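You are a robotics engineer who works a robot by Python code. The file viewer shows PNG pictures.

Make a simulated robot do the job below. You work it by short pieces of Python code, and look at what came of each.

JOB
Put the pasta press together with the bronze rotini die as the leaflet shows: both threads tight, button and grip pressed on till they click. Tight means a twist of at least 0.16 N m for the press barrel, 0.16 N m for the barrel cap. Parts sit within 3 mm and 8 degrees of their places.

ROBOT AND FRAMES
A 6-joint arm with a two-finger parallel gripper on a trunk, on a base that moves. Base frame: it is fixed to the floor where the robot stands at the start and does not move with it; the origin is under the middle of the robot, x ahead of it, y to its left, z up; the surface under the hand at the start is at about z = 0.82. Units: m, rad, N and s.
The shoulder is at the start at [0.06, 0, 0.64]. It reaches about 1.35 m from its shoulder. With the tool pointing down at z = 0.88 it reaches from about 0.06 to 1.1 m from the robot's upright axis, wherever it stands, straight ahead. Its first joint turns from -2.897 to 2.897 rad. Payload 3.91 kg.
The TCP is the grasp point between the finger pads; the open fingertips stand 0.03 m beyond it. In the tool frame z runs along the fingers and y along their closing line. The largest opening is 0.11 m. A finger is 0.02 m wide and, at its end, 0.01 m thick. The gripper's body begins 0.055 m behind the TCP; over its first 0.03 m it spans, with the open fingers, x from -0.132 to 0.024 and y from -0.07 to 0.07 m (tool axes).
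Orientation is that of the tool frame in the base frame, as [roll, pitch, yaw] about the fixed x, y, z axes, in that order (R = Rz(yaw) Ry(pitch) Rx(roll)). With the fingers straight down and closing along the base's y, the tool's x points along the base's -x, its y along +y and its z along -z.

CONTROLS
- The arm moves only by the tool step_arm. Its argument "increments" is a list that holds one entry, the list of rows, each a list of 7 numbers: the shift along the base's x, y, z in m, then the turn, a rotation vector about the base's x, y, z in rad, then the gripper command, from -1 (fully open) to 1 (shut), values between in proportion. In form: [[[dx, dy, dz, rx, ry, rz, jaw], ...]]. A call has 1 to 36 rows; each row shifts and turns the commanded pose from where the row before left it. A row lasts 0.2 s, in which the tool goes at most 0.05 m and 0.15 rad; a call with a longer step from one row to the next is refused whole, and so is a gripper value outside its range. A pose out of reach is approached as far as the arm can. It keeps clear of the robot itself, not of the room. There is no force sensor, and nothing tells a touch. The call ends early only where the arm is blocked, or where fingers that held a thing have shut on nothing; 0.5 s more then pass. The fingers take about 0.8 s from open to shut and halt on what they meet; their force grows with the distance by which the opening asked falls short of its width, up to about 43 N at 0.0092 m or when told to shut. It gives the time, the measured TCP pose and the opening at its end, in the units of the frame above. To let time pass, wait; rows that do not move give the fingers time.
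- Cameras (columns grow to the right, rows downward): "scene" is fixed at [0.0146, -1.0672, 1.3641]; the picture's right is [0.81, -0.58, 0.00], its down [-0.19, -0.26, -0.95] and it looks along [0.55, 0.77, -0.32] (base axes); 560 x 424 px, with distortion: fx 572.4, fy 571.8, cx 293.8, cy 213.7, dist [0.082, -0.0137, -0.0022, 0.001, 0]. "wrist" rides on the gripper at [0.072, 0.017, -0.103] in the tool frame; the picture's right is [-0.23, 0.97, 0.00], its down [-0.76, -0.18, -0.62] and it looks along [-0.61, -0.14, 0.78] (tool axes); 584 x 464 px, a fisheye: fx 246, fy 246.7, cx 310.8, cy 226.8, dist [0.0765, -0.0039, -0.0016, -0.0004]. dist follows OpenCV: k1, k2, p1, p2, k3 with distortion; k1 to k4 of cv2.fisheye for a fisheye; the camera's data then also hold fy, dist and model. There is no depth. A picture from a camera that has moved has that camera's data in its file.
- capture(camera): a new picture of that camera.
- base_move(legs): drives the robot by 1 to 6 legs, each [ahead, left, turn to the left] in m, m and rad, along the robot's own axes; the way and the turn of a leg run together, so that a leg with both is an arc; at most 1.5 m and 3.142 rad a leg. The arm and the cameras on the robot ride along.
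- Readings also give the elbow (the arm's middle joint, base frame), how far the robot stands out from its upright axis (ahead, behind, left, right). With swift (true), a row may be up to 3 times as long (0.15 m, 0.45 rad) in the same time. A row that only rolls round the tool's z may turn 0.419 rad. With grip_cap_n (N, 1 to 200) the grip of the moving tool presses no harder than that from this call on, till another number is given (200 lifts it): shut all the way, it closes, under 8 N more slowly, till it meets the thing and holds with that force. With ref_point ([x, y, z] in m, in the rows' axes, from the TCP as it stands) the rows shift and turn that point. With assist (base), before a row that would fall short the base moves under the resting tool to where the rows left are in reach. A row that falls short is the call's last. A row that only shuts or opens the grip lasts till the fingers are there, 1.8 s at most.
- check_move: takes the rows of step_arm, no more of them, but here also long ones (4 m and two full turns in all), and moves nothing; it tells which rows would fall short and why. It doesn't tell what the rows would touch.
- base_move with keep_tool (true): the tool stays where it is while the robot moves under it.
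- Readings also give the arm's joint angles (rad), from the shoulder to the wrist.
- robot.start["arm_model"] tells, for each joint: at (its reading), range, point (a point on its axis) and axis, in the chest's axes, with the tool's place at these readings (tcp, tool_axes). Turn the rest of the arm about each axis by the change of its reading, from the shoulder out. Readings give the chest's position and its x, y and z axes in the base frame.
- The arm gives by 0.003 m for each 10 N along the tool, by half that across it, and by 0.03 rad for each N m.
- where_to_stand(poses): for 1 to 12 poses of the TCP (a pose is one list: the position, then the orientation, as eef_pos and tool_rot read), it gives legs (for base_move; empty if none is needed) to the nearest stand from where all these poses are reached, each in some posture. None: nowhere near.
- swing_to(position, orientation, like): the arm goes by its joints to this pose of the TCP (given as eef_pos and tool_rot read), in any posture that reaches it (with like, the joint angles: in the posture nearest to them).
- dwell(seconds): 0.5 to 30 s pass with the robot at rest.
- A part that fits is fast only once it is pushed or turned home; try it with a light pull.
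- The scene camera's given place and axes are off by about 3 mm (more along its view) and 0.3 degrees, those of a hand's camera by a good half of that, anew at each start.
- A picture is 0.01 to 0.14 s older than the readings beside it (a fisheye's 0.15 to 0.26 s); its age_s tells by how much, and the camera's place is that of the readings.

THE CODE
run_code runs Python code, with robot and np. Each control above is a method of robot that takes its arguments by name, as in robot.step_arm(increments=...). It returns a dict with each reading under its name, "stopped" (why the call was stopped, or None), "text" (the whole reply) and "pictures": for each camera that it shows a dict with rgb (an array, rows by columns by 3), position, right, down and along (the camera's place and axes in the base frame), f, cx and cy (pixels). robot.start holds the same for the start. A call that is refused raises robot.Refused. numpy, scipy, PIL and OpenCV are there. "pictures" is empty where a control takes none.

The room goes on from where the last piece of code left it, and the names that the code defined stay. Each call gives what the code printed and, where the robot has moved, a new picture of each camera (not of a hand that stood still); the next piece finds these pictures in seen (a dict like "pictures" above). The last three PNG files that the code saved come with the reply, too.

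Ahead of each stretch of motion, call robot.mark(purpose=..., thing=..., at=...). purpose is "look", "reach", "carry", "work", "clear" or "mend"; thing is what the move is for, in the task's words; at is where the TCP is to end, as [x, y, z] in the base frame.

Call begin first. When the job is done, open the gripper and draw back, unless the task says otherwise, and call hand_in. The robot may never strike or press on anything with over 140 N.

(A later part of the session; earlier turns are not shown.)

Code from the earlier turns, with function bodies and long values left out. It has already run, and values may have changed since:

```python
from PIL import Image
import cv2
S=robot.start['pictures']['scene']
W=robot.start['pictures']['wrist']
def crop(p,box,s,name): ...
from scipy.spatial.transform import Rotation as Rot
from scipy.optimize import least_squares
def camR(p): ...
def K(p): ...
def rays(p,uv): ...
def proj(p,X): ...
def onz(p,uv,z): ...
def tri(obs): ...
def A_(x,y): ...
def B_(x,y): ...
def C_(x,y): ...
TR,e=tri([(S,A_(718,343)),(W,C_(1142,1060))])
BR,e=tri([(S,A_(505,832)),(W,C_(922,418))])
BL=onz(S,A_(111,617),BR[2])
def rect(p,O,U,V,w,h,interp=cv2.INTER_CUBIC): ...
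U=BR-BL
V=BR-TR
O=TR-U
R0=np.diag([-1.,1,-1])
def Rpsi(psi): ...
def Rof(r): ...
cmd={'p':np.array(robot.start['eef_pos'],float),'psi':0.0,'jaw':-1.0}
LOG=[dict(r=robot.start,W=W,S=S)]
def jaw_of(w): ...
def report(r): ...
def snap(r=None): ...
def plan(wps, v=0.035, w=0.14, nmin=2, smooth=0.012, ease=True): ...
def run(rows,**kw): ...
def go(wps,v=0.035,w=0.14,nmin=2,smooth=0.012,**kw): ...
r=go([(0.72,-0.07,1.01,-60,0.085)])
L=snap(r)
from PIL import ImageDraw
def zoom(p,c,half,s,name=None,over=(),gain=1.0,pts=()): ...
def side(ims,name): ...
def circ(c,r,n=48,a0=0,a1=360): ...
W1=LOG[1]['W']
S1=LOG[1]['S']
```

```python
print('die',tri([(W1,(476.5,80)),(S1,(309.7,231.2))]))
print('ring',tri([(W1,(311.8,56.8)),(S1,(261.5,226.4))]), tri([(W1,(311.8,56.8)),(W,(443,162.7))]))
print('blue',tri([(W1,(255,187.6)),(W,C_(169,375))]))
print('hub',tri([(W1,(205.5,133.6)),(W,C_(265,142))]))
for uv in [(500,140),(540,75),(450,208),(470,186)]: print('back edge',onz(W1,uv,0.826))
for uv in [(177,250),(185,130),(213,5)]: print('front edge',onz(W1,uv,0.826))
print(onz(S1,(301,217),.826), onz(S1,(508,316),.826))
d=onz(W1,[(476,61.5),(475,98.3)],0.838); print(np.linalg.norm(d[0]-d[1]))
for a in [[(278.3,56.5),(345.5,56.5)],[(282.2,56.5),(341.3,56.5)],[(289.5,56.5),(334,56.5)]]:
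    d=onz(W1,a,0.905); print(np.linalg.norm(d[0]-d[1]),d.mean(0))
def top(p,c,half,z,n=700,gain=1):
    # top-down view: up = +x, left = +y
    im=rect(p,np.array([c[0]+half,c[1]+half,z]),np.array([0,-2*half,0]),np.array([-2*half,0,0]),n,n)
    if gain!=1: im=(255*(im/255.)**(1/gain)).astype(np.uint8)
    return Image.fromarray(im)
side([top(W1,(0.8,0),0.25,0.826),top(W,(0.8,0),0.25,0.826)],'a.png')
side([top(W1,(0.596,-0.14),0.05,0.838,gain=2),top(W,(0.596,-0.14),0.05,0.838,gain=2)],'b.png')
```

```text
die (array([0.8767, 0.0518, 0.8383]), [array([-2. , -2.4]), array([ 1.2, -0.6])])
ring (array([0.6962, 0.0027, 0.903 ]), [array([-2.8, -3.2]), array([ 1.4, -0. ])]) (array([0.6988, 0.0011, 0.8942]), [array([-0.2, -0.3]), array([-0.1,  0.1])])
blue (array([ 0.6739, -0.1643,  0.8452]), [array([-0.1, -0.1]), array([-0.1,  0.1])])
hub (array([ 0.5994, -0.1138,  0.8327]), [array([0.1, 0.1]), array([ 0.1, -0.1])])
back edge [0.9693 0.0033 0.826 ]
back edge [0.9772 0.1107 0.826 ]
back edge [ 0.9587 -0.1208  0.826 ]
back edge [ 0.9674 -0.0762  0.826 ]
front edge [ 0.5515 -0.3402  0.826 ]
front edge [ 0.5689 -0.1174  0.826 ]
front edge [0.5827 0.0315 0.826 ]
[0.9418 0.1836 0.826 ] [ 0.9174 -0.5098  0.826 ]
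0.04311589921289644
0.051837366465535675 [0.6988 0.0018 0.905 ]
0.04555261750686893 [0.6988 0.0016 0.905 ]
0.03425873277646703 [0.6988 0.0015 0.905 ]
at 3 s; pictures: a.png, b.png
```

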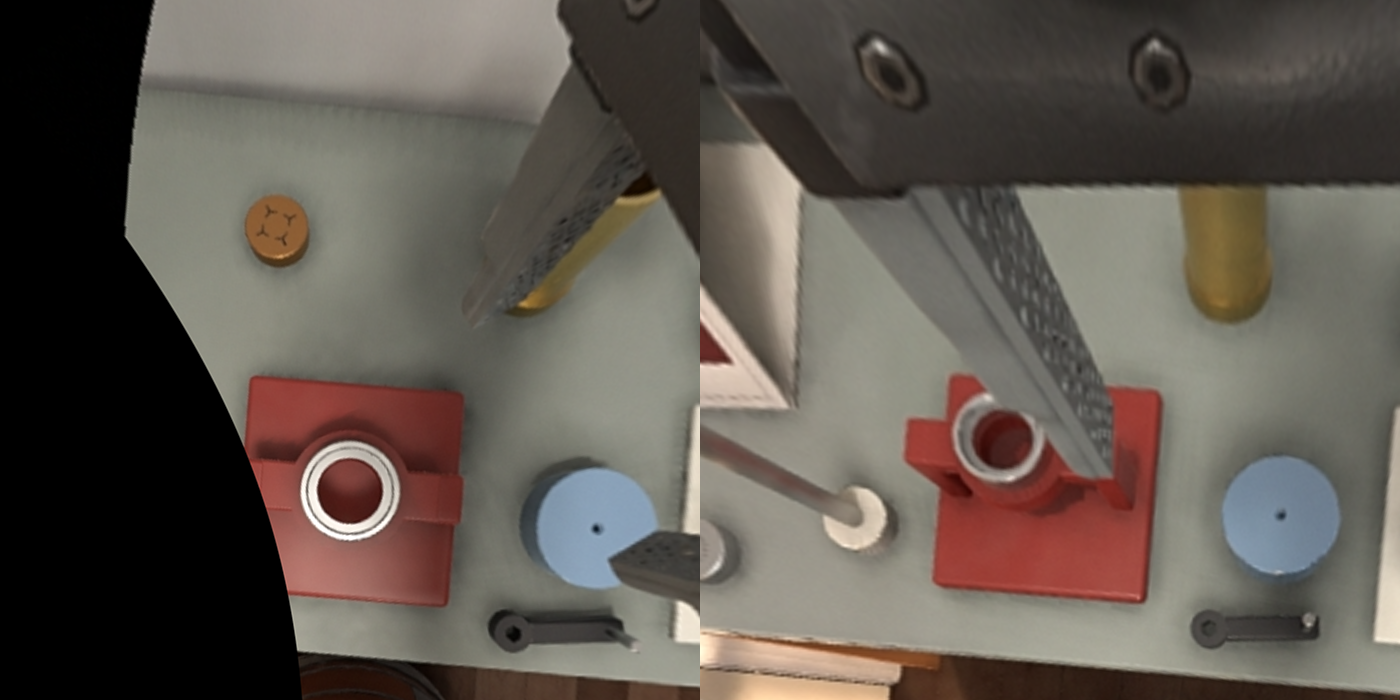

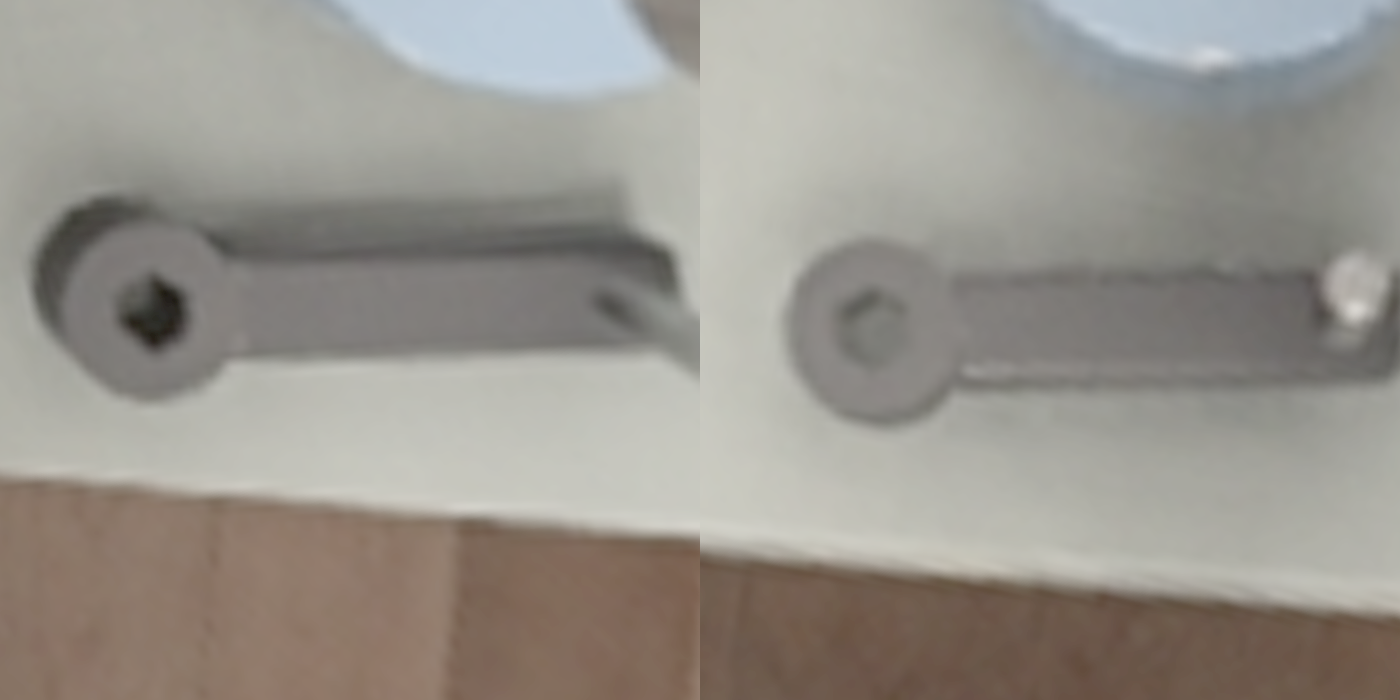

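```python
print(onz(W1,(476.5,80),0.831))
r=go([(0.865,0.042,0.96,-115,0.072),(0.882,0.054,0.895,-120,0.07)],smooth=0.025)
L=snap(r); W2=L['W']; S2=L['S']
crop(L['W'],(0,0,584,464),2.4,'a.png'); crop(L['S'],(160,90,400,300),5,'b.png')
for l in LOG:
    R=Rof(l['r']); print(R.T@(l['W']['position']-l['r']['eef_pos']), (R.T@camR(l['W'])).T.ravel())
```

```text
[0.8855 0.052  0.831 ]
t 5.7 pos [0.8797, 0.055, 0.8947] err mm [-2.3  1.  -0.3] psi -119.67 (cmd -120.00) zaxis [-0.0071  0.0029] open 0.0721 q7 2.155 stopped None
LOG 2
t 5.7 pos [0.8797, 0.055, 0.8947] err mm [-2.3  1.  -0.3] psi -119.67 (cmd -120.00) zaxis [-0.0071  0.0029] open 0.0721 q7 2.155 stopped None
[ 0.0722  0.0185 -0.1028] [-0.2266  0.974   0.0019 -0.7634 -0.1764 -0.6213 -0.6048 -0.1422  0.7835]
[ 0.0737  0.0174 -0.1045] [-0.227   0.9739 -0.0027 -0.7627 -0.1795 -0.6214 -0.6057 -0.1391  0.7835]
[ 0.0732  0.017  -0.1036] [-0.2282  0.9736  0.0001 -0.7604 -0.1781 -0.6246 -0.6081 -0.1427  0.781 ]
at 6 s; pictures: scene, wrist, a.png, b.png
```

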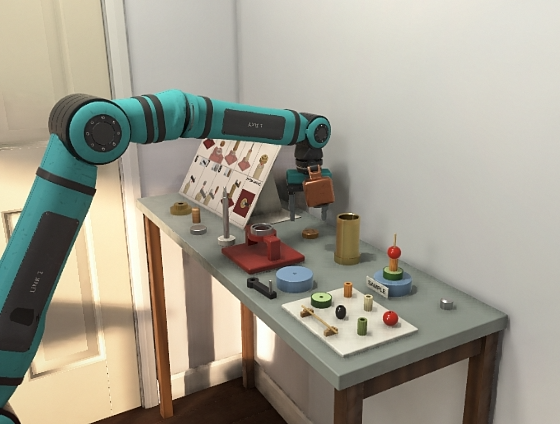

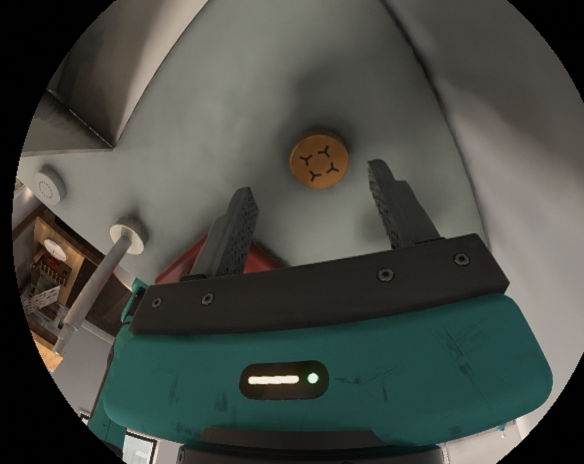

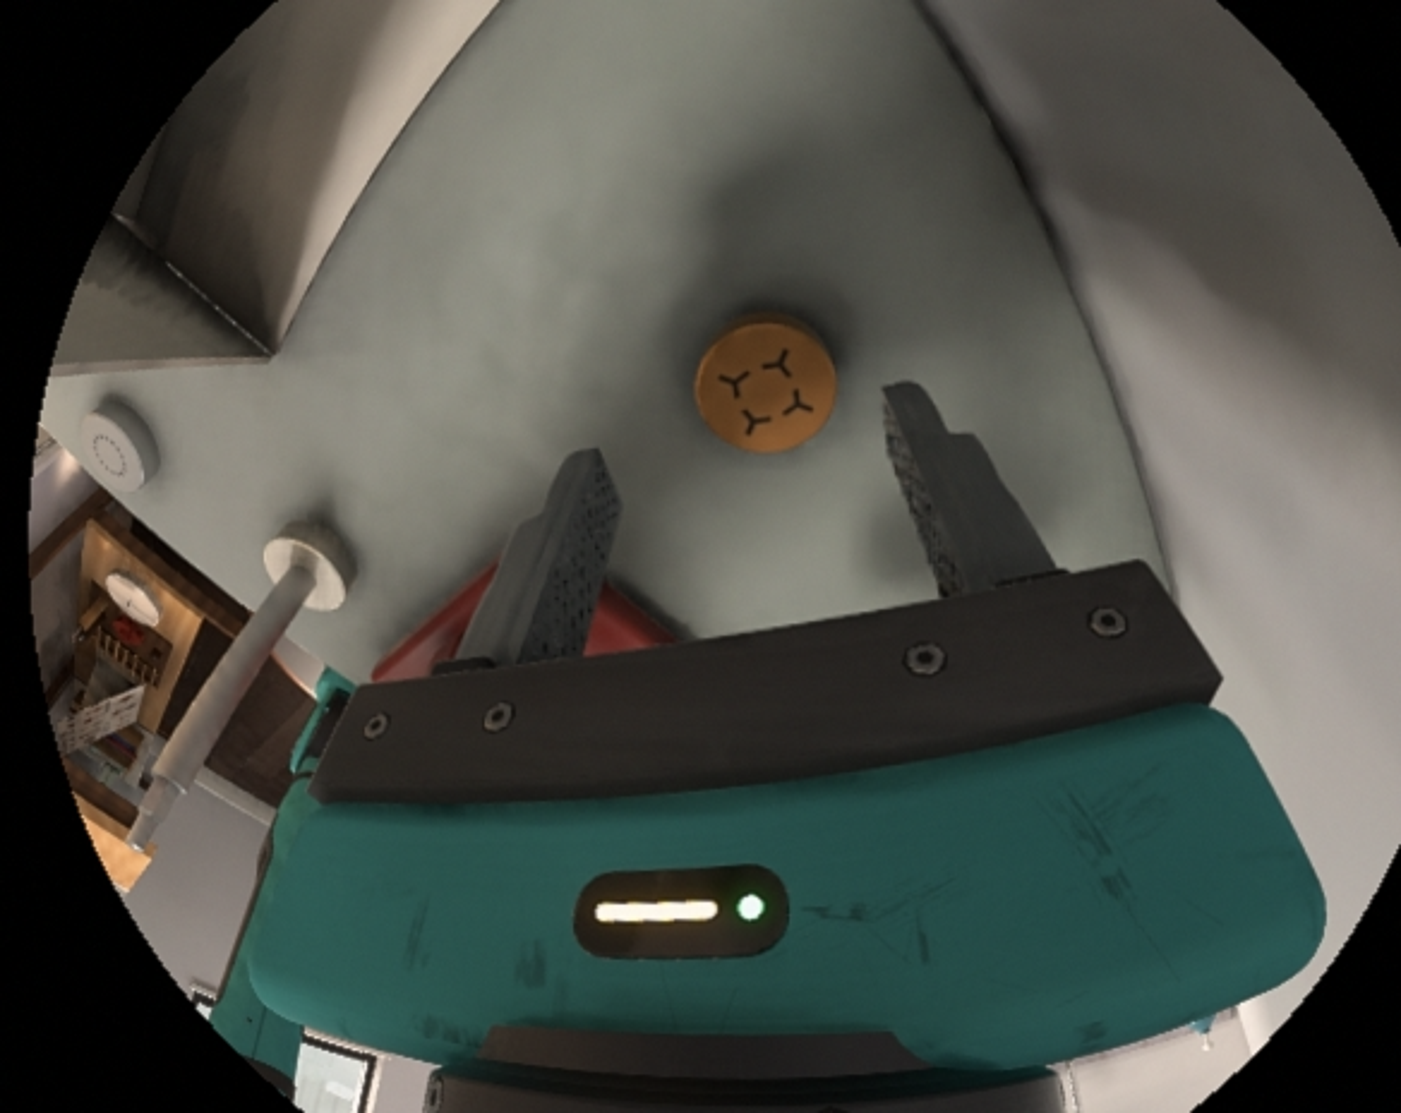

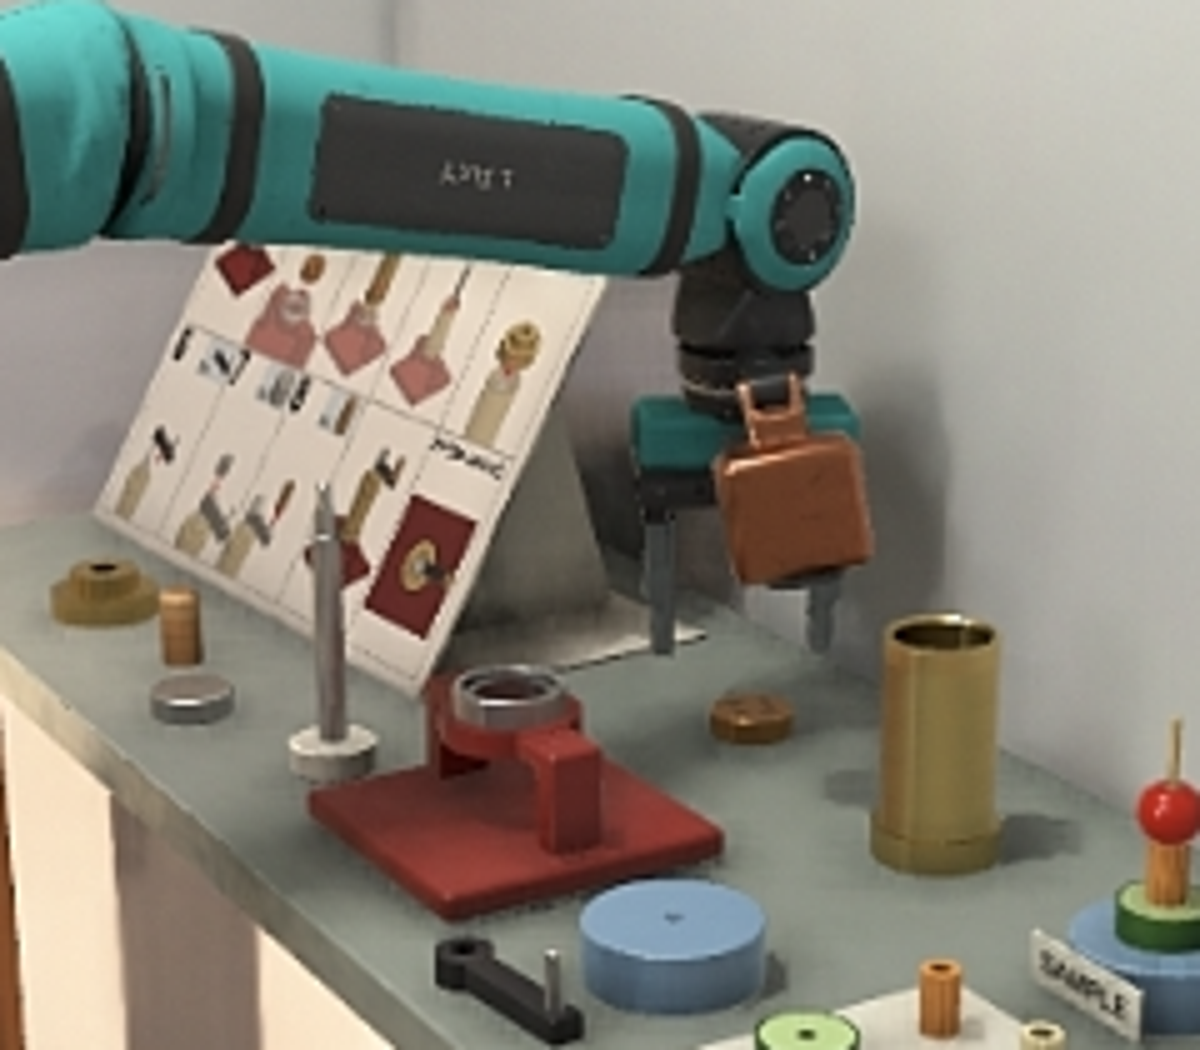

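```python
side([zoom(W2,(319,160),35,10),zoom(W2,(125,200),70,5)],'a.png')
side([zoom(W2,(246,202),25,14,gain=1.5),zoom(W2,(380,175),25,14,gain=1.5)],'b.png')
side([zoom(W2,(65,335),25,14),zoom(S2,(308,215),25,14,gain=1.5)],'c.png')
print(LOG[2]['r']['text'])
```

```text
time: 5.7
eef_pos: [0.8797, 0.055, 0.8947]
tool_rot: [-3.134, 0.001, 1.053]
opening: 0.0721
joint angles: [-0.068, 0.398, 0.0, 1.374, 0.002, 1.372, 2.155]
elbow: [0.3322, 0.0197, 1.1705]
joints allow a turn about the tool's z of: [0.698, -5.061]
robot x, y, heading: [-0.0016, -0.0, 0.002]
stands out: [0.957, 0.304, 0.305, 0.305]
chest position: [0.0634, 0.0004, 0.6397]
chest axes: [[1.0, 0.0, -0.005], [0.0, 1.0, -0.0003], [0.005, 0.0003, 1.0]]
at 6 s; pictures: a.png, b.png, c.png
```

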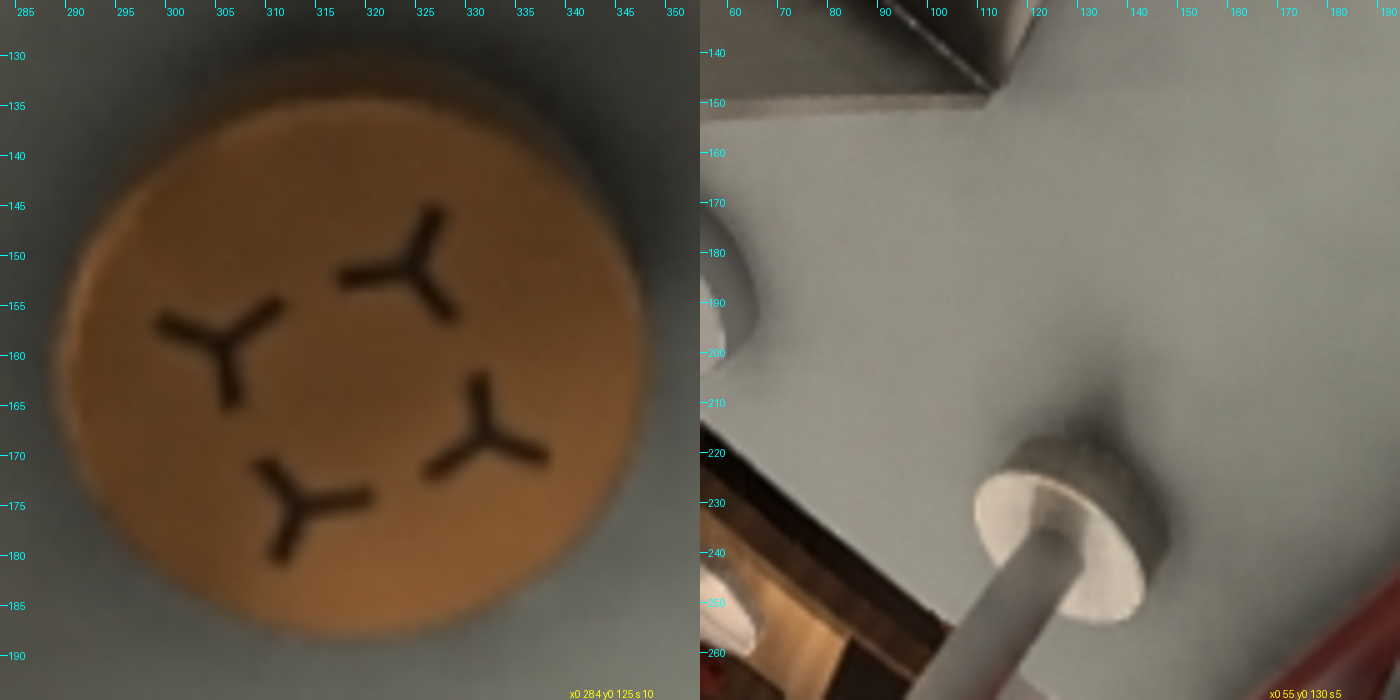

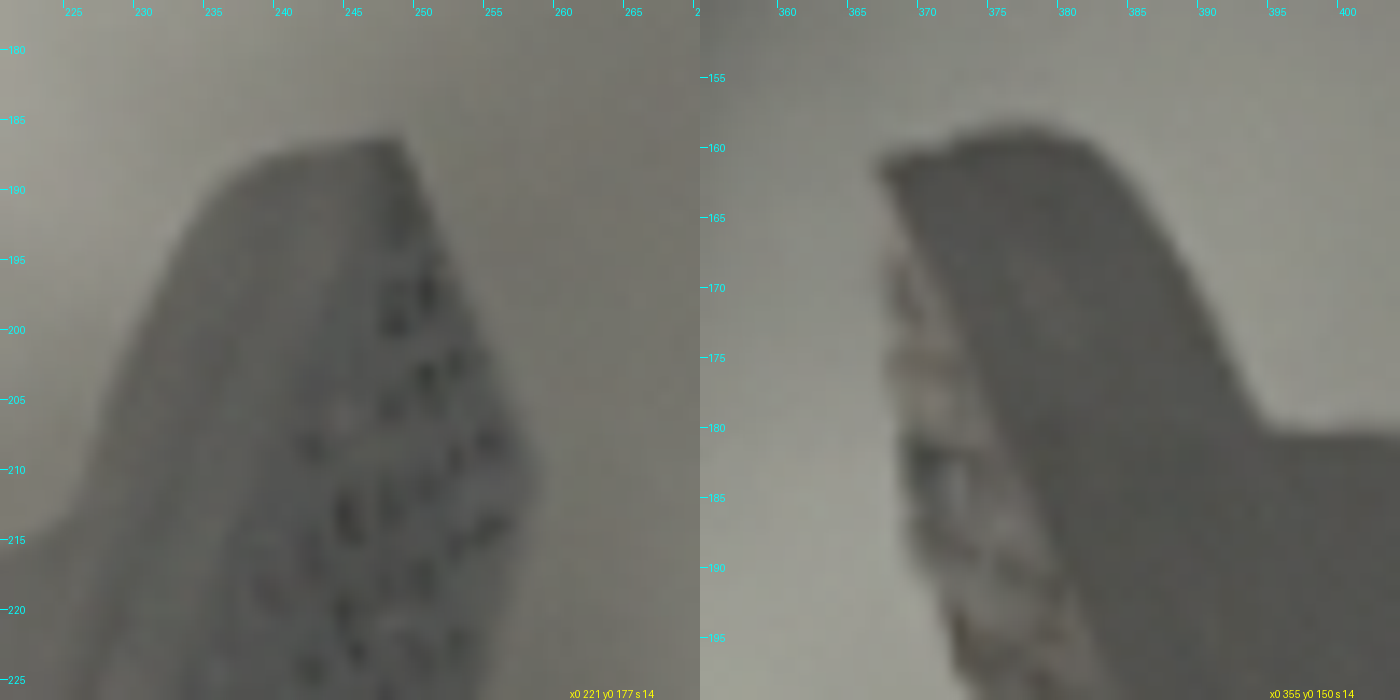

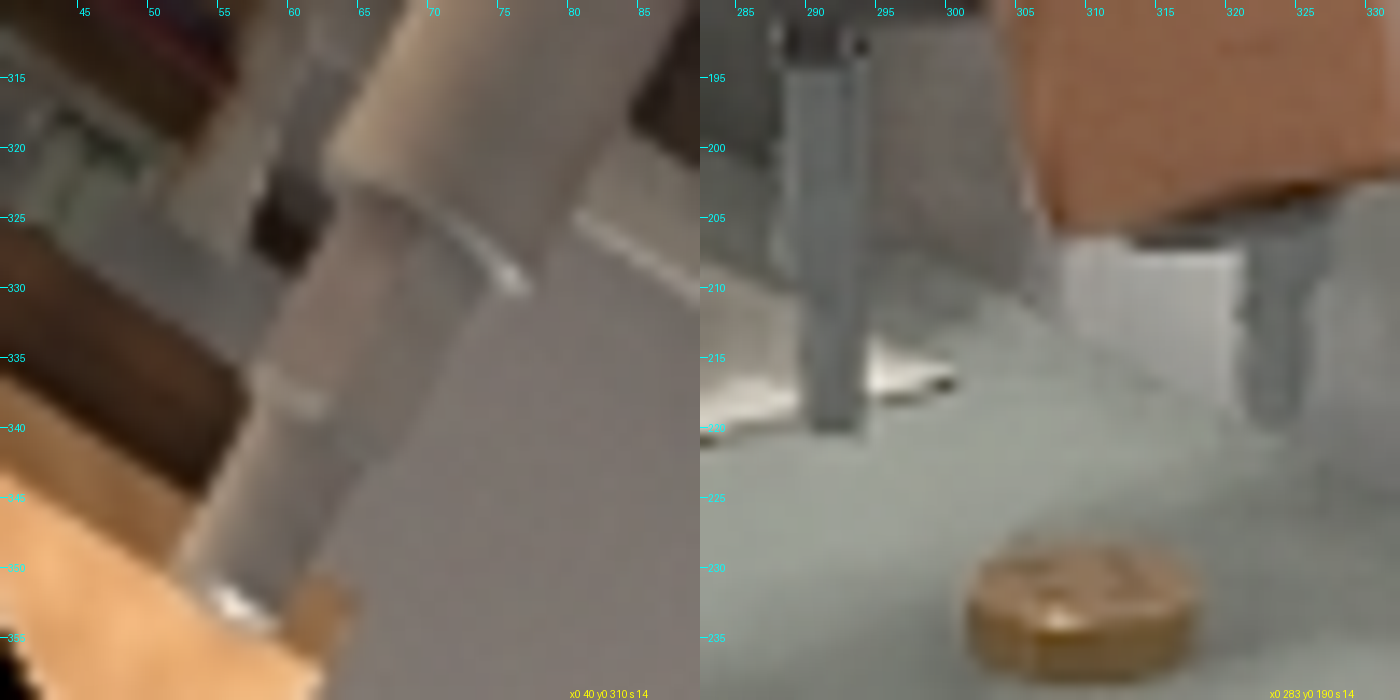

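```python
def nominal():
    ts=[];Rs=[]
    for l in LOG:
        R=Rof(l['r']); ts.append(R.T@(l['W']['position']-l['r']['eef_pos'])); Rs.append(R.T@camR(l['W']))
    t=np.clip(np.mean(ts,0),np.array([.072,.017,-.103])-.0004,np.array([.072,.017,-.103])+.0004)
    return t,Rot.from_matrix(Rs).mean().as_matrix()
TN,RN=nominal()
def toolpose(i):
    w=LOG[i]['W']; R=camR(w)@RN.T; return w['position']-R@TN,R
def corr(p,x):
    R=camR(p); q=dict(p); q['position']=p['position']+R@x[:3]; R2=R@Rot.from_rotvec(x[3:6]).as_matrix()
    q['right'],q['down'],q['along']=R2.T; return q
XW=np.zeros(6); XS=np.zeros(6)
def Wc(i): return corr(LOG[i]['W'],XW)
def Sc(i): return corr(LOG[i]['S'],XS)
PTS={
 'die':[(1,(476.5,79.9)),(2,(318.9,163.9)),('s',(309.7,231.2))],
 'ring':[(1,(311.8,56.8)),(0,(443,162.7)),('s',(261.5,226.4))],
 'blue':[(1,(255,187.6)),(0,C_(169,375)),('s',B_(374,416))],
 'hub':[(1,(205.5,133.6)),(0,C_(265,142)),('s',B_(164,447))],
 'piston':[(0,C_(872,262)),(2,(126.5,239.5)),('s',A_(401,888))],
 'rodtop':[(0,C_(1103,405)),(2,(55.8,352.5)),('s',A_(388,580))],
 'steel':[(0,C_(1070,202)),(2,(45,189.3)),('s',A_(232,828))],
 'pin':[(0,C_(72,203)),('s',B_(253,452)),(1,(196.3,189.3))],
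 'c1':[(0,C_(400,172)),('s',A_(540,1080)),(1,(226.7,99.5))],
 'c3':[(0,C_(404,524)),('s',A_(866,1000)),(1,(347.5,141.5))],
}
FING=[(2,(1,-1),(249,186)),(2,(-1,-1),(259.5,209.5)),(2,(1,1),(366.8,160.7)),(2,(-1,1),(369,189))]
STOOL=[(2,(-0.01,-0.041,0.03),(292,220.5)),(2,(-0.01,0.041,0.03),(323.3,220.3))]
def ba(verbose=True):
    global XW,XS,P3,FG
    names=list(PTS)
    X0=[tri([(Sc(0) if k=='s' else Wc(k),uv) for k,uv in PTS[n]])[0] for n in names]
    def res(x):
        xw,xs,fg=x[:6],x[6:12],x[12:15]; out=[xw[:3]/.0018,xw[3:]/.003,xs[:3]/np.array([.003,.003,.006]),xs[3:]/.005,(fg-[.0095,.03,0])/[.001,.0005,.0005]]
        cams={}; s=corr(S,xs)
        def cam(k):
            if k=='s': return s
            if k not in cams: cams[k]=corr(LOG[k]['W'],xw)
            return cams[k]
        for j,n in enumerate(names):
            for k,uv in PTS[n]: out.append((proj(cam(k),x[15+3*j:18+3*j])[0]-uv)/.4)
        for k,sg,uv in FING:
            t,R=toolpose(k); out.append((proj(cam(k),t+R@[sg[0]*fg[0],sg[1]*(LOG[k]['r']['opening']/2+fg[2]),fg[1]])[0]-uv)/.6)
        for k,q,uv in STOOL:
            t,R=toolpose(k); out.append((proj(s,t+R@q)[0]-uv)/.7)
        return np.concatenate(out)
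    o=least_squares(res,np.r_[XW,XS,.0095,.03,0,np.ravel(X0)],x_scale=1e-3,loss='soft_l1',f_scale=2)
    XW,XS,FG=o.x[:6],o.x[6:12],o.x[12:15]; P3={n:o.x[15+3*j:18+3*j] for j,n in enumerate(names)}
    sd=np.sqrt(np.diag(np.linalg.inv(o.jac.T@o.jac)))
    print('XW',XW,sd[:6]);print('XS',XS,'FG',FG,'cost',o.cost)
    if verbose:
        for j,n in enumerate(names): print(n,P3[n],sd[15+3*j:18+3*j],[(k,(proj(Sc(0) if k=='s' else Wc(k),P3[n])[0]-uv).round(1).tolist()) for k,uv in PTS[n]])
        print(o.fun[-2*(len(FING)+len(STOOL)):].round(1))
ba()
for i in range(3): print(toolpose(i)[0],toolpose(i)[1][:,2],LOG[i]['r']['eef_pos'])
```

```text
XW [ 0.0003 -0.0009 -0.0002 -0.0072  0.0004 -0.0015] [0.0003 0.0006 0.0011 0.0027 0.0011 0.0018]
XS [-0.0001  0.0008 -0.0026 -0.0024  0.0057 -0.0036] FG [0.0095 0.0298 0.0004] cost 23.02810556147862
die [0.8841 0.0513 0.8321] [0.0004 0.0005 0.001 ] [(1, [-0.3, -0.5]), (2, [0.2, 0.0]), ('s', [0.2, -0.6])]
ring [0.6992 0.0003 0.8971] [0.0004 0.0006 0.0012] [(1, [-0.2, -0.1]), (0, [0.1, 0.6]), ('s', [-0.1, 0.5])]
blue [ 0.6749 -0.1646  0.8472] [0.0005 0.0005 0.0011] [(1, [0.1, -0.1]), (0, [-0.2, 0.1]), ('s', [-0.2, -0.1])]
hub [ 0.6006 -0.1144  0.8341] [0.0006 0.0006 0.0011] [(1, [0.2, -0.0]), (0, [-0.1, -0.2]), ('s', [-0.0, -0.2])]
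piston [0.6785 0.1342 0.8315] [0.0008 0.0007 0.0009] [(0, [-0.4, 0.2]), (2, [-0.4, 0.1]), ('s', [-0.0, 0.3])]
rodtop [0.678  0.1342 0.9667] [0.0008 0.0007 0.0009] [(0, [-0.0, -0.0]), (2, [-0.2, 0.1]), ('s', [0.2, 0.8])]
steel [0.6569 0.2498 0.8304] [0.0009 0.001  0.0009] [(0, [0.2, 0.1]), (2, [0.3, -0.1]), ('s', [-0.3, -0.4])]
pin [ 0.6019 -0.1817  0.8574] [0.0007 0.0005 0.0011] [(0, [0.1, -0.9]), ('s', [0.1, -0.2]), (1, [0.5, 0.3])]
c1 [ 0.6204 -0.0684  0.833 ] [0.0006 0.0006 0.0011] [(0, [-0.0, 0.3]), ('s', [-0.6, 0.1]), (1, [-0.0, 0.0])]
c3 [ 0.7677 -0.0789  0.8325] [0.0006 0.0005 0.0013] [(0, [0.5, 0.1]), ('s', [0.6, 0.1]), (1, [-0.3, 0.0])]
[ 0.3 -0.7 -0.   0.7 -0.9  0.5  0.7 -0.8  0.7 -0.2  0.5 -1. ]
[ 0.6098 -0.1662  1.0879] [-0.0009 -0.0011 -1.    ] [0.6098, -0.1672, 1.0886]
[ 0.7196 -0.0694  1.0124] [-0.0041 -0.0027 -1.    ] [0.72, -0.0707, 1.0114]
[0.8795 0.0558 0.8951] [-0.0092  0.0011 -1.    ] [0.8797, 0.055, 0.8947]
at 6 s; pictures: none, as the robot has not moved
```

```python
cmd['tilt']=np.zeros(3)
def psi_of(R,near):
    a=np.arctan2(-R[1,0],-R[0,0]); return a+2*np.pi*np.round((near-a)/2/np.pi)
def sync():
    t,R=toolpose(len(LOG)-1); cmd['p']=t.copy(); cmd['psi']=psi_of(R,cmd['psi'])
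def level(g=1.0):
    t,R=toolpose(len(LOG)-1); return g*np.cross(R[:,2],[0,0,-1.])
def run(rows,dtilt=np.zeros(3),**kw):
    a=np.array(rows,float); n=len(a); psi=cmd['psi']+np.r_[0,np.cumsum(a[:,5])]
    tl=[cmd['tilt']+np.array(dtilt)*min(1,1.5*i/n) for i in range(n+1)]
    Rs=[Rot.from_rotvec(tl[i])*Rot.from_euler('z',psi[i]) for i in range(n+1)]
    for i in range(n): a[i,3:6]=(Rs[i+1]*Rs[i].inv()).as_rotvec()
    a[abs(a)<1e-12]=0
    for i in range(0,n,36):
        ch=a[i:i+36]; j=i+len(ch)
        r=robot.step_arm(increments=[ch.tolist()],**kw)
        cmd['p']=cmd['p']+ch[:,:3].sum(0); cmd['psi']=psi[j]; cmd['jaw']=ch[-1,6]; cmd['tilt']=tl[j]
        if r['stopped']: print('STOPPED',r['text']); break
    return r
def go(wps,v=0.035,w=0.14,nmin=2,smooth=0.012,dtilt=np.zeros(3),**kw): return run(plan(wps,v,w,nmin,smooth),dtilt,**kw)
def grip(wd,**kw): return run([[0,0,0,0,0,0,jaw_of(wd)]],**kw)
def snap(r=None):
    w=robot.capture(camera='wrist'); s=robot.capture(camera='scene')
    LOG.append(dict(r=w,W=w['pictures']['wrist'],S=s['pictures']['scene'],cmd=dict(cmd)))
    i=len(LOG)-1; t,R=toolpose(i)
    print('LOG',i,'t',w['time'],'tool',t,'err mm',((t-cmd['p'])*1e3).round(1),'psi %.2f (cmd %.2f)'%(np.degrees(psi_of(R,cmd['psi'])),np.degrees(cmd['psi'])),'zaxis',R[:2,2],'open',w['opening'],'q',w['joint angles'],'read',w['eef_pos'])
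    return i
sync()
r=go([(0.884,0.0515,0.875,-120,0.064),(0.884,0.0515,0.8545,-120,0.06)],v=0.015,dtilt=level(0.8))
i=snap()
side([zoom(Wc(i),(315,190),70,6),zoom(Sc(i),(308,225),25,14,gain=1.5)],'a.png')
```

```text
Traceback (most recent call last):
  File "code10", line 31, in <module>
    i=snap()
  File "code10", line 27, in snap
    print('LOG',i,'t',w['time'],'tool',t,'err mm',((t-cmd['p'])*1e3).round(1),'psi %.2f (cmd %.2f)'%(np.degrees(psi_of(R,cmd['psi'])),np.degrees(cmd['psi'])),'zaxis',R[:2,2],'open',w['opening'],'q',w['joint angles'],'read',w['eef_pos'])
                      ~^^^^^^^^
KeyError: 'time'
at 7 s; pictures: scene, wrist
```

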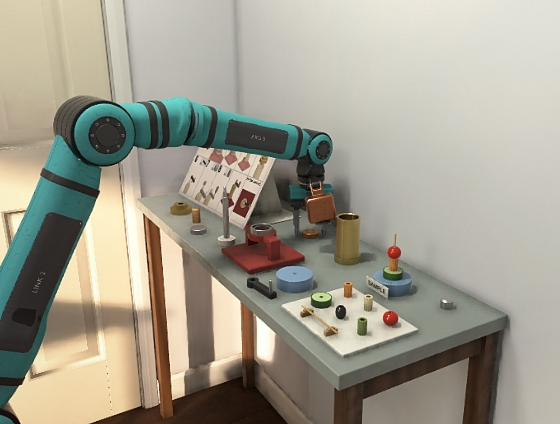

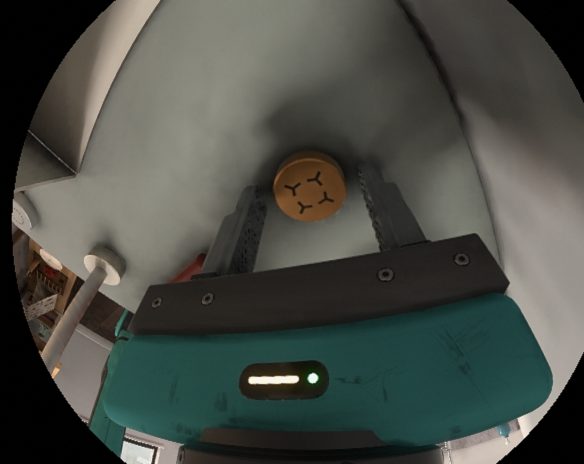

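```python
LOG.pop()
def snap():
    w=robot.capture(camera='wrist'); s=robot.capture(camera='scene')
    LOG.append(dict(r=r,W=w['pictures']['wrist'],S=s['pictures']['scene'],cmd=dict(cmd)))
    i=len(LOG)-1; t,R=toolpose(i)
    print('LOG',i,'t',r['time'],'tool',t,'err mm',((t-cmd['p'])*1e3).round(1),'psi %.2f (cmd %.2f)'%(np.degrees(psi_of(R,cmd['psi'])),np.degrees(cmd['psi'])),'zaxis',R[:2,2],'open',r['opening'],'q',r['joint angles'],'read',r['eef_pos'],r['stopped'])
    return i
i=snap()
side([zoom(Wc(i),(310,190),40,10),zoom(Sc(i),(308,225),25,12,gain=1.5)],'a.png')
print(proj(Wc(i),P3['die']))
```

```text
LOG 3 t 7.1 tool [0.8831 0.0504 0.8552] err mm [-0.9 -1.1  0.7] psi -120.12 (cmd -120.00) zaxis [0.0018 0.0017] open 0.0609 q [-0.061, 0.412, 0.0, 1.426, 0.003, 1.295, 2.157] read [0.8837, 0.0501, 0.8544] None
[[309.6174 190.1606]]
at 7 s; pictures: a.png
```

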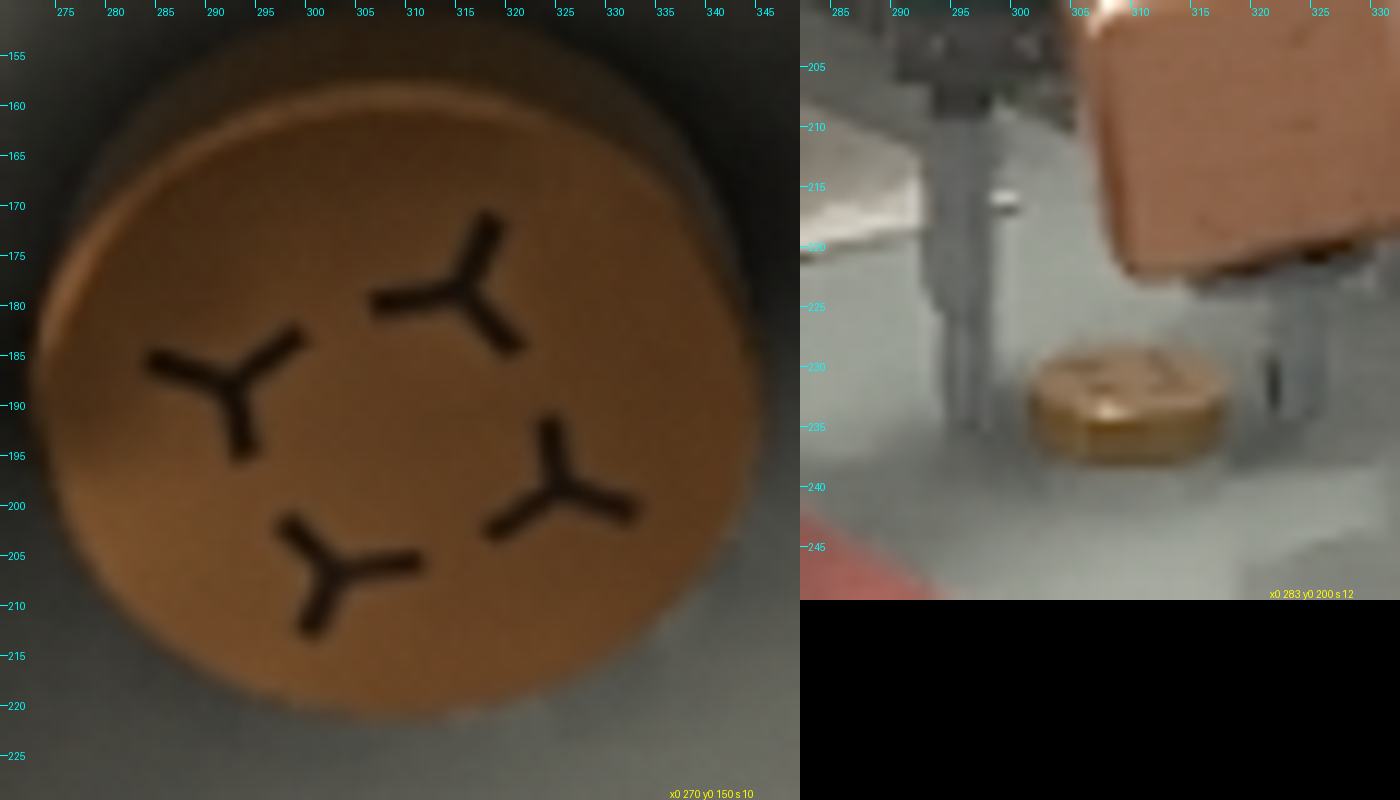

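```python
AM=robot.start['arm_model']
def fk(r,chest=True):
    q=np.array(r['joint angles'])-AM['at']; p=np.array(AM['tcp'],float); R=np.array(AM['tool_axes']).T
    for j in range(6,-1,-1):
        ax=np.array(AM['axis'][j],float)
        if np.linalg.norm(ax)<.5: continue
        Q=Rot.from_rotvec(ax/np.linalg.norm(ax)*q[j]).as_matrix(); o=np.array(AM['point'][j]); p=o+Q@(p-o); R=Q@R
    C=np.array(r['chest axes']).T
    return (np.array(r['chest position'])+C@p,C@R) if chest else (p,R)
for i,l in enumerate(LOG):
    t,R=toolpose(i); tf,Rf=fk(l['r']); Rr=Rof(l['r'])
    print(i,'cam',t,'read-cam',(l['r']['eef_pos']-t)*1e3,Rot.from_matrix(Rr@R.T).as_rotvec()*1e3,'fk-cam',(tf-t)*1e3,Rot.from_matrix(Rf@R.T).as_rotvec()*1e3, l['r']['chest position'],l['r']['chest axes'][2],l['W']['age_s'])
Y={1:[(477,71),(469,80),(476,89),(484,80.3)],2:[(324.8,151.4),(305.7,159.2),(313.2,175.5),(332,168.5)],3:[(315.6,178.8),(292.3,188.3),(302.8,206.8),(325.6,198.3)]}
for k in Y: print(k,onz(Wc(k),Y[k],.832).round(4).tolist(),onz(Wc(k),Y[k],.832).mean(0))
print(np.abs(seen['wrist']['rgb'].astype(int)-LOG[3]['W']['rgb']).mean(), seen['wrist']['position'],LOG[3]['W']['position'])
side([zoom(Wc(3),(80,230),80,5),zoom(Wc(2),(80,200),80,5)],'a.png')
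```

```text
0 cam [ 0.6098 -0.1662  1.0879] read-cam [-0.0134 -0.9916  0.7423] [ 1.7253 -1.858  -0.7133] fk-cam [-2.3759 -0.0897  2.1389] [ 0.1504 -4.2018 -0.0242] [0.062, -0.0004, 0.6389] [0.0028, -0.0006, 1.0] 0.197
1 cam [ 0.7196 -0.0694  1.0124] read-cam [ 0.4321 -1.3404 -1.0059] [-1.9826  1.9662 -0.252 ] fk-cam [-2.4492  0.1092  0.4285] [ 0.5984 -1.7935  0.6361] [0.0624, -0.0002, 0.6389] [0.0034, -0.0003, 1.0] 0.168
2 cam [0.8795 0.0558 0.8951] read-cam [ 0.158  -0.768  -0.4137] [ 1.7757 -2.1257  0.9501] fk-cam [-1.8812  1.1756  2.8275] [-0.184  -4.3747  2.2681] [0.0634, 0.0004, 0.6397] [0.005, 0.0003, 1.0] 0.182
3 cam [0.8831 0.0504 0.8552] read-cam [ 0.5983 -0.2817 -0.8184] [ 0.136  -1.0827 -0.0534] fk-cam [-0.9645  1.2433  3.0358] [ 0.9792 -4.292  -0.146 ] [0.0634, 0.0004, 0.6397] [0.005, 0.0002, 1.0] 0.184
1 [[0.88, 0.0604, 0.832], [0.8756, 0.046, 0.832], [0.8899, 0.0413, 0.832], [0.8946, 0.0556, 0.832]] [0.885  0.0508 0.832 ]
2 [[0.8936, 0.0558, 0.832], [0.8794, 0.0606, 0.832], [0.8744, 0.0471, 0.832], [0.8886, 0.0421, 0.832]] [0.884  0.0514 0.832 ]
3 [[0.8917, 0.0544, 0.832], [0.8775, 0.0591, 0.832], [0.8728, 0.0455, 0.832], [0.8872, 0.0405, 0.832]] [0.8823 0.0499 0.832 ]
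4.8605571465123605 [0.9343 0.1041 0.9588] [0.9343 0.1041 0.9588]
at 7 s; pictures: a.png
```

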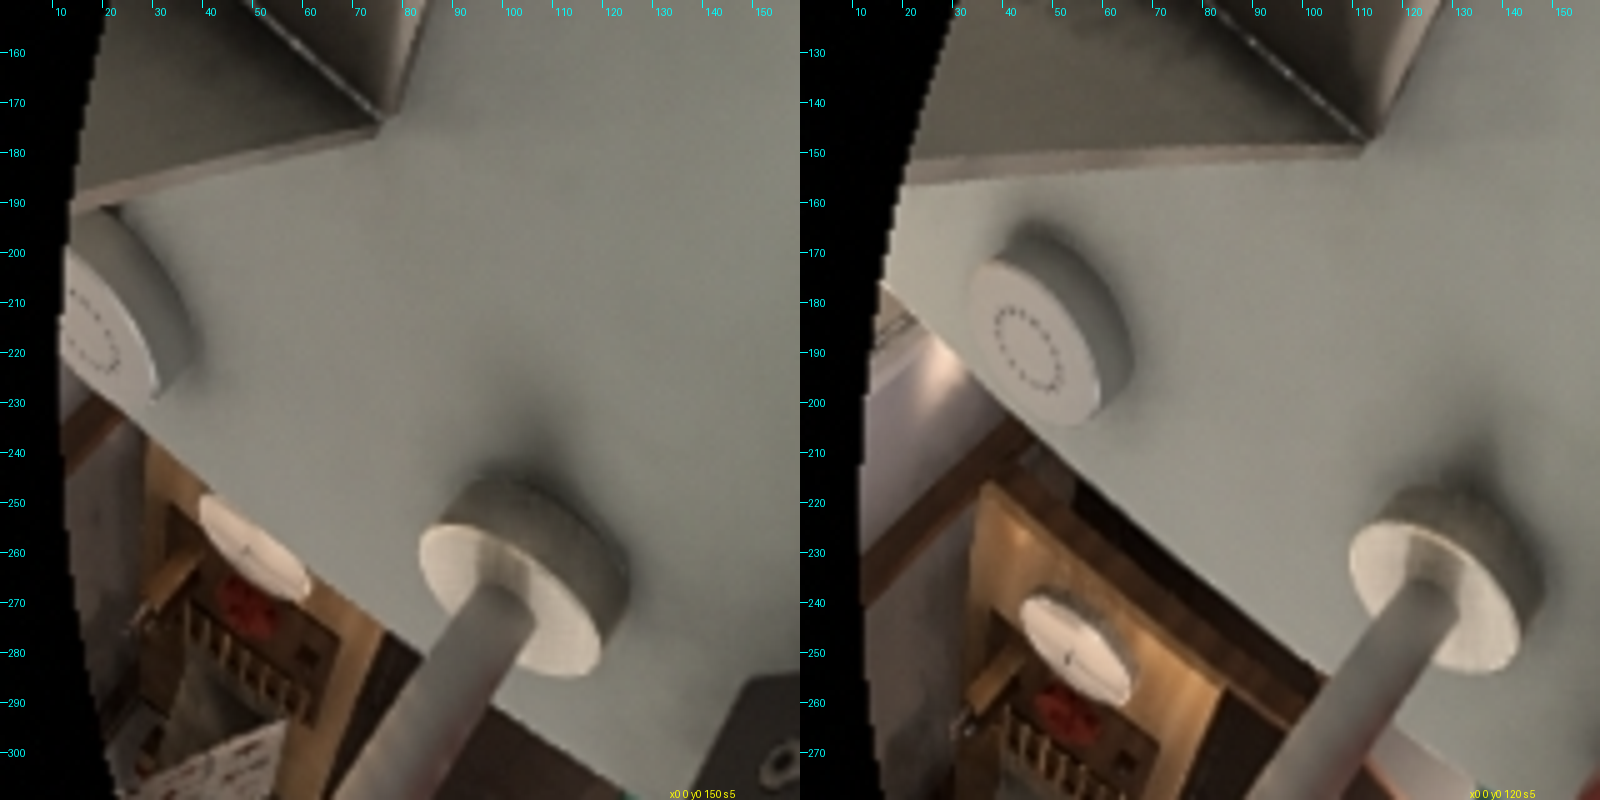

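```python
r=grip(0,grip_cap_n=20); i=snap()
if 0.035<r['opening']<0.05:
    robot.mark(purpose='carry',thing='bronze rotini die',at=[0.699,0.0,0.928])
    r=go([(0.882,0.05,0.90,-120),(0.83,0.025,0.96,-105),(0.72,0.002,0.96,-45),(0.699,0.0003,0.945,-35)],v=0.03,smooth=0.02)
    i=snap()
    side([zoom(Wc(i-1),(310,190),60,6),zoom(Wc(i),(310,190),60,6)],'a.png'); zoom(Sc(i),(262,222),30,14,'b.png',gain=1.3)
```

```text
LOG 4 t 8.6 tool [0.8837 0.052  0.8557] err mm [-0.3  0.5  1.2] psi -120.13 (cmd -120.00) zaxis [ 0.0039 -0.001 ] open 0.043 q [-0.061, 0.412, 0.0, 1.426, 0.0, 1.295, 2.159] read [0.8836, 0.0503, 0.8545] None
STOPPED time: 10.9
eef_pos: [0.7822, 0.0143, 0.9618]
tool_rot: [3.136, 0.003, 1.775]
opening: 0.0234
joint angles: [-0.021, 0.209, 0.0, 1.52, -0.003, 1.403, 1.386]
elbow: [0.229, 0.0031, 1.2099]
joints allow a turn about the tool's z of: [1.571, -4.363]
robot x, y, heading: [-0.0016, -0.0, 0.002]
stands out: [0.854, 0.305, 0.305, 0.305]
chest position: [0.0629, 0.0002, 0.6397]
chest axes: [[1.0, 0.0, -0.0042], [0.0, 1.0, -0.0001], [0.0042, 0.0001, 1.0]]
stopped in row 9: the held thing left the tool; the commanded pose is now the measured one
LOG 5 t 10.9 tool [0.7814 0.0148 0.9609] err mm [82.4 14.5 15.9] psi -78.15 (cmd -35.00) zaxis [ 0.0053 -0.0035] open 0.0234 q [-0.021, 0.209, 0.0, 1.52, -0.003, 1.403, 1.386] read [0.7822, 0.0143, 0.9618] stopped in row 9: the held thing left the tool; the commanded pose is now the measured one
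at 11 s; pictures: scene, wrist, a.png, b.png
```

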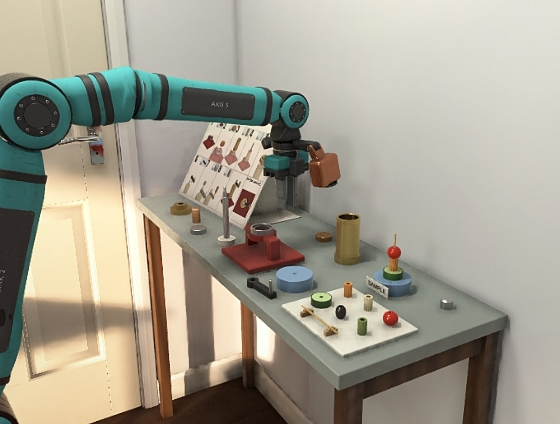

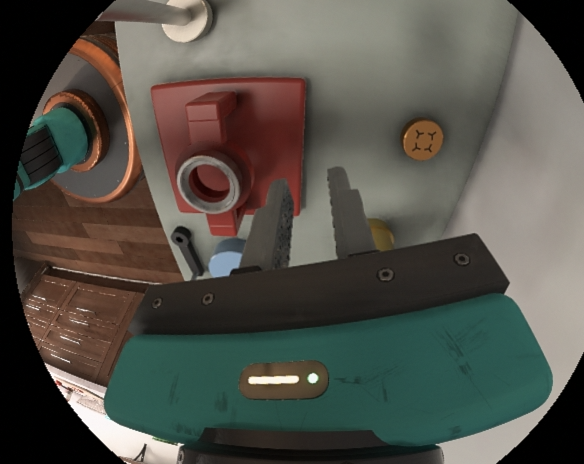

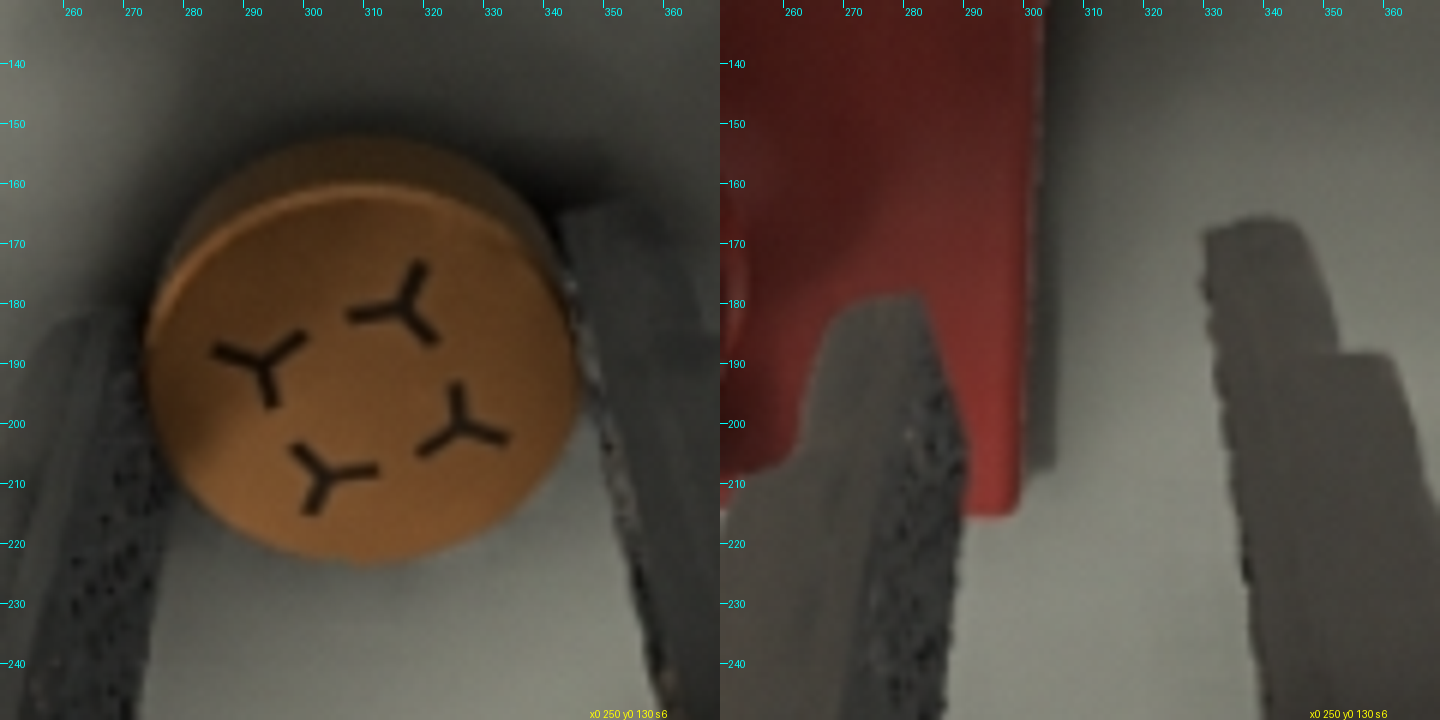

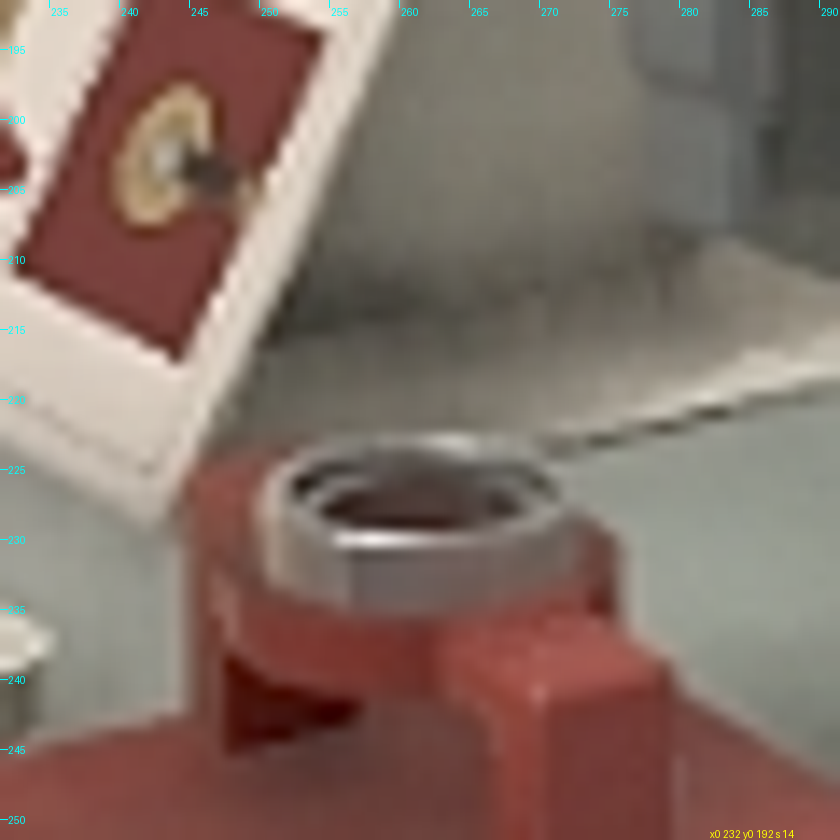

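```python
sync(); cmd['tilt']=np.zeros(3)
side([zoom(Wc(3),(310,190),70,5,gain=1.8),zoom(Wc(4),(310,190),70,5,gain=1.8)],'a.png')
side([zoom(Sc(3),(310,228),20,12,gain=1.3),zoom(Sc(4),(310,228),20,12,gain=1.3),zoom(Sc(5),(318,228),20,12,gain=1.3)],'b.png')
side([zoom(Wc(5),(423,140),28,12),zoom(Wc(5),(210,182),42,8)],'c.png')
def shift(a,b,c,h):
    g=lambda p: cv2.cvtColor(p['rgb'],cv2.COLOR_RGB2GRAY).astype(np.float32)[c[1]-h:c[1]+h,c[0]-h:c[0]+h]
    M=np.eye(2,3,dtype=np.float32); cc,M=cv2.findTransformECC(g(a),g(b),M,cv2.MOTION_TRANSLATION); return M[:,2],round(cc,3)
for c in [(103,265),(72,170),(309,193),(440,100)]: print(c,shift(Wc(3),Wc(4),c,22))
print(onz(Wc(5),(425,141),.832))
```

```text
(103, 265) (array([-0.3163,  1.9296], dtype=float32), 0.985)
(72, 170) (array([-1.072 ,  1.6405], dtype=float32), 0.997)
(309, 193) (array([0.8909, 2.2265], dtype=float32), 0.947)
(440, 100) (array([-0.1591, -4.4131], dtype=float32), 0.956)
[0.8991 0.0115 0.832 ]
at 11 s; pictures: a.png, b.png, c.png
```

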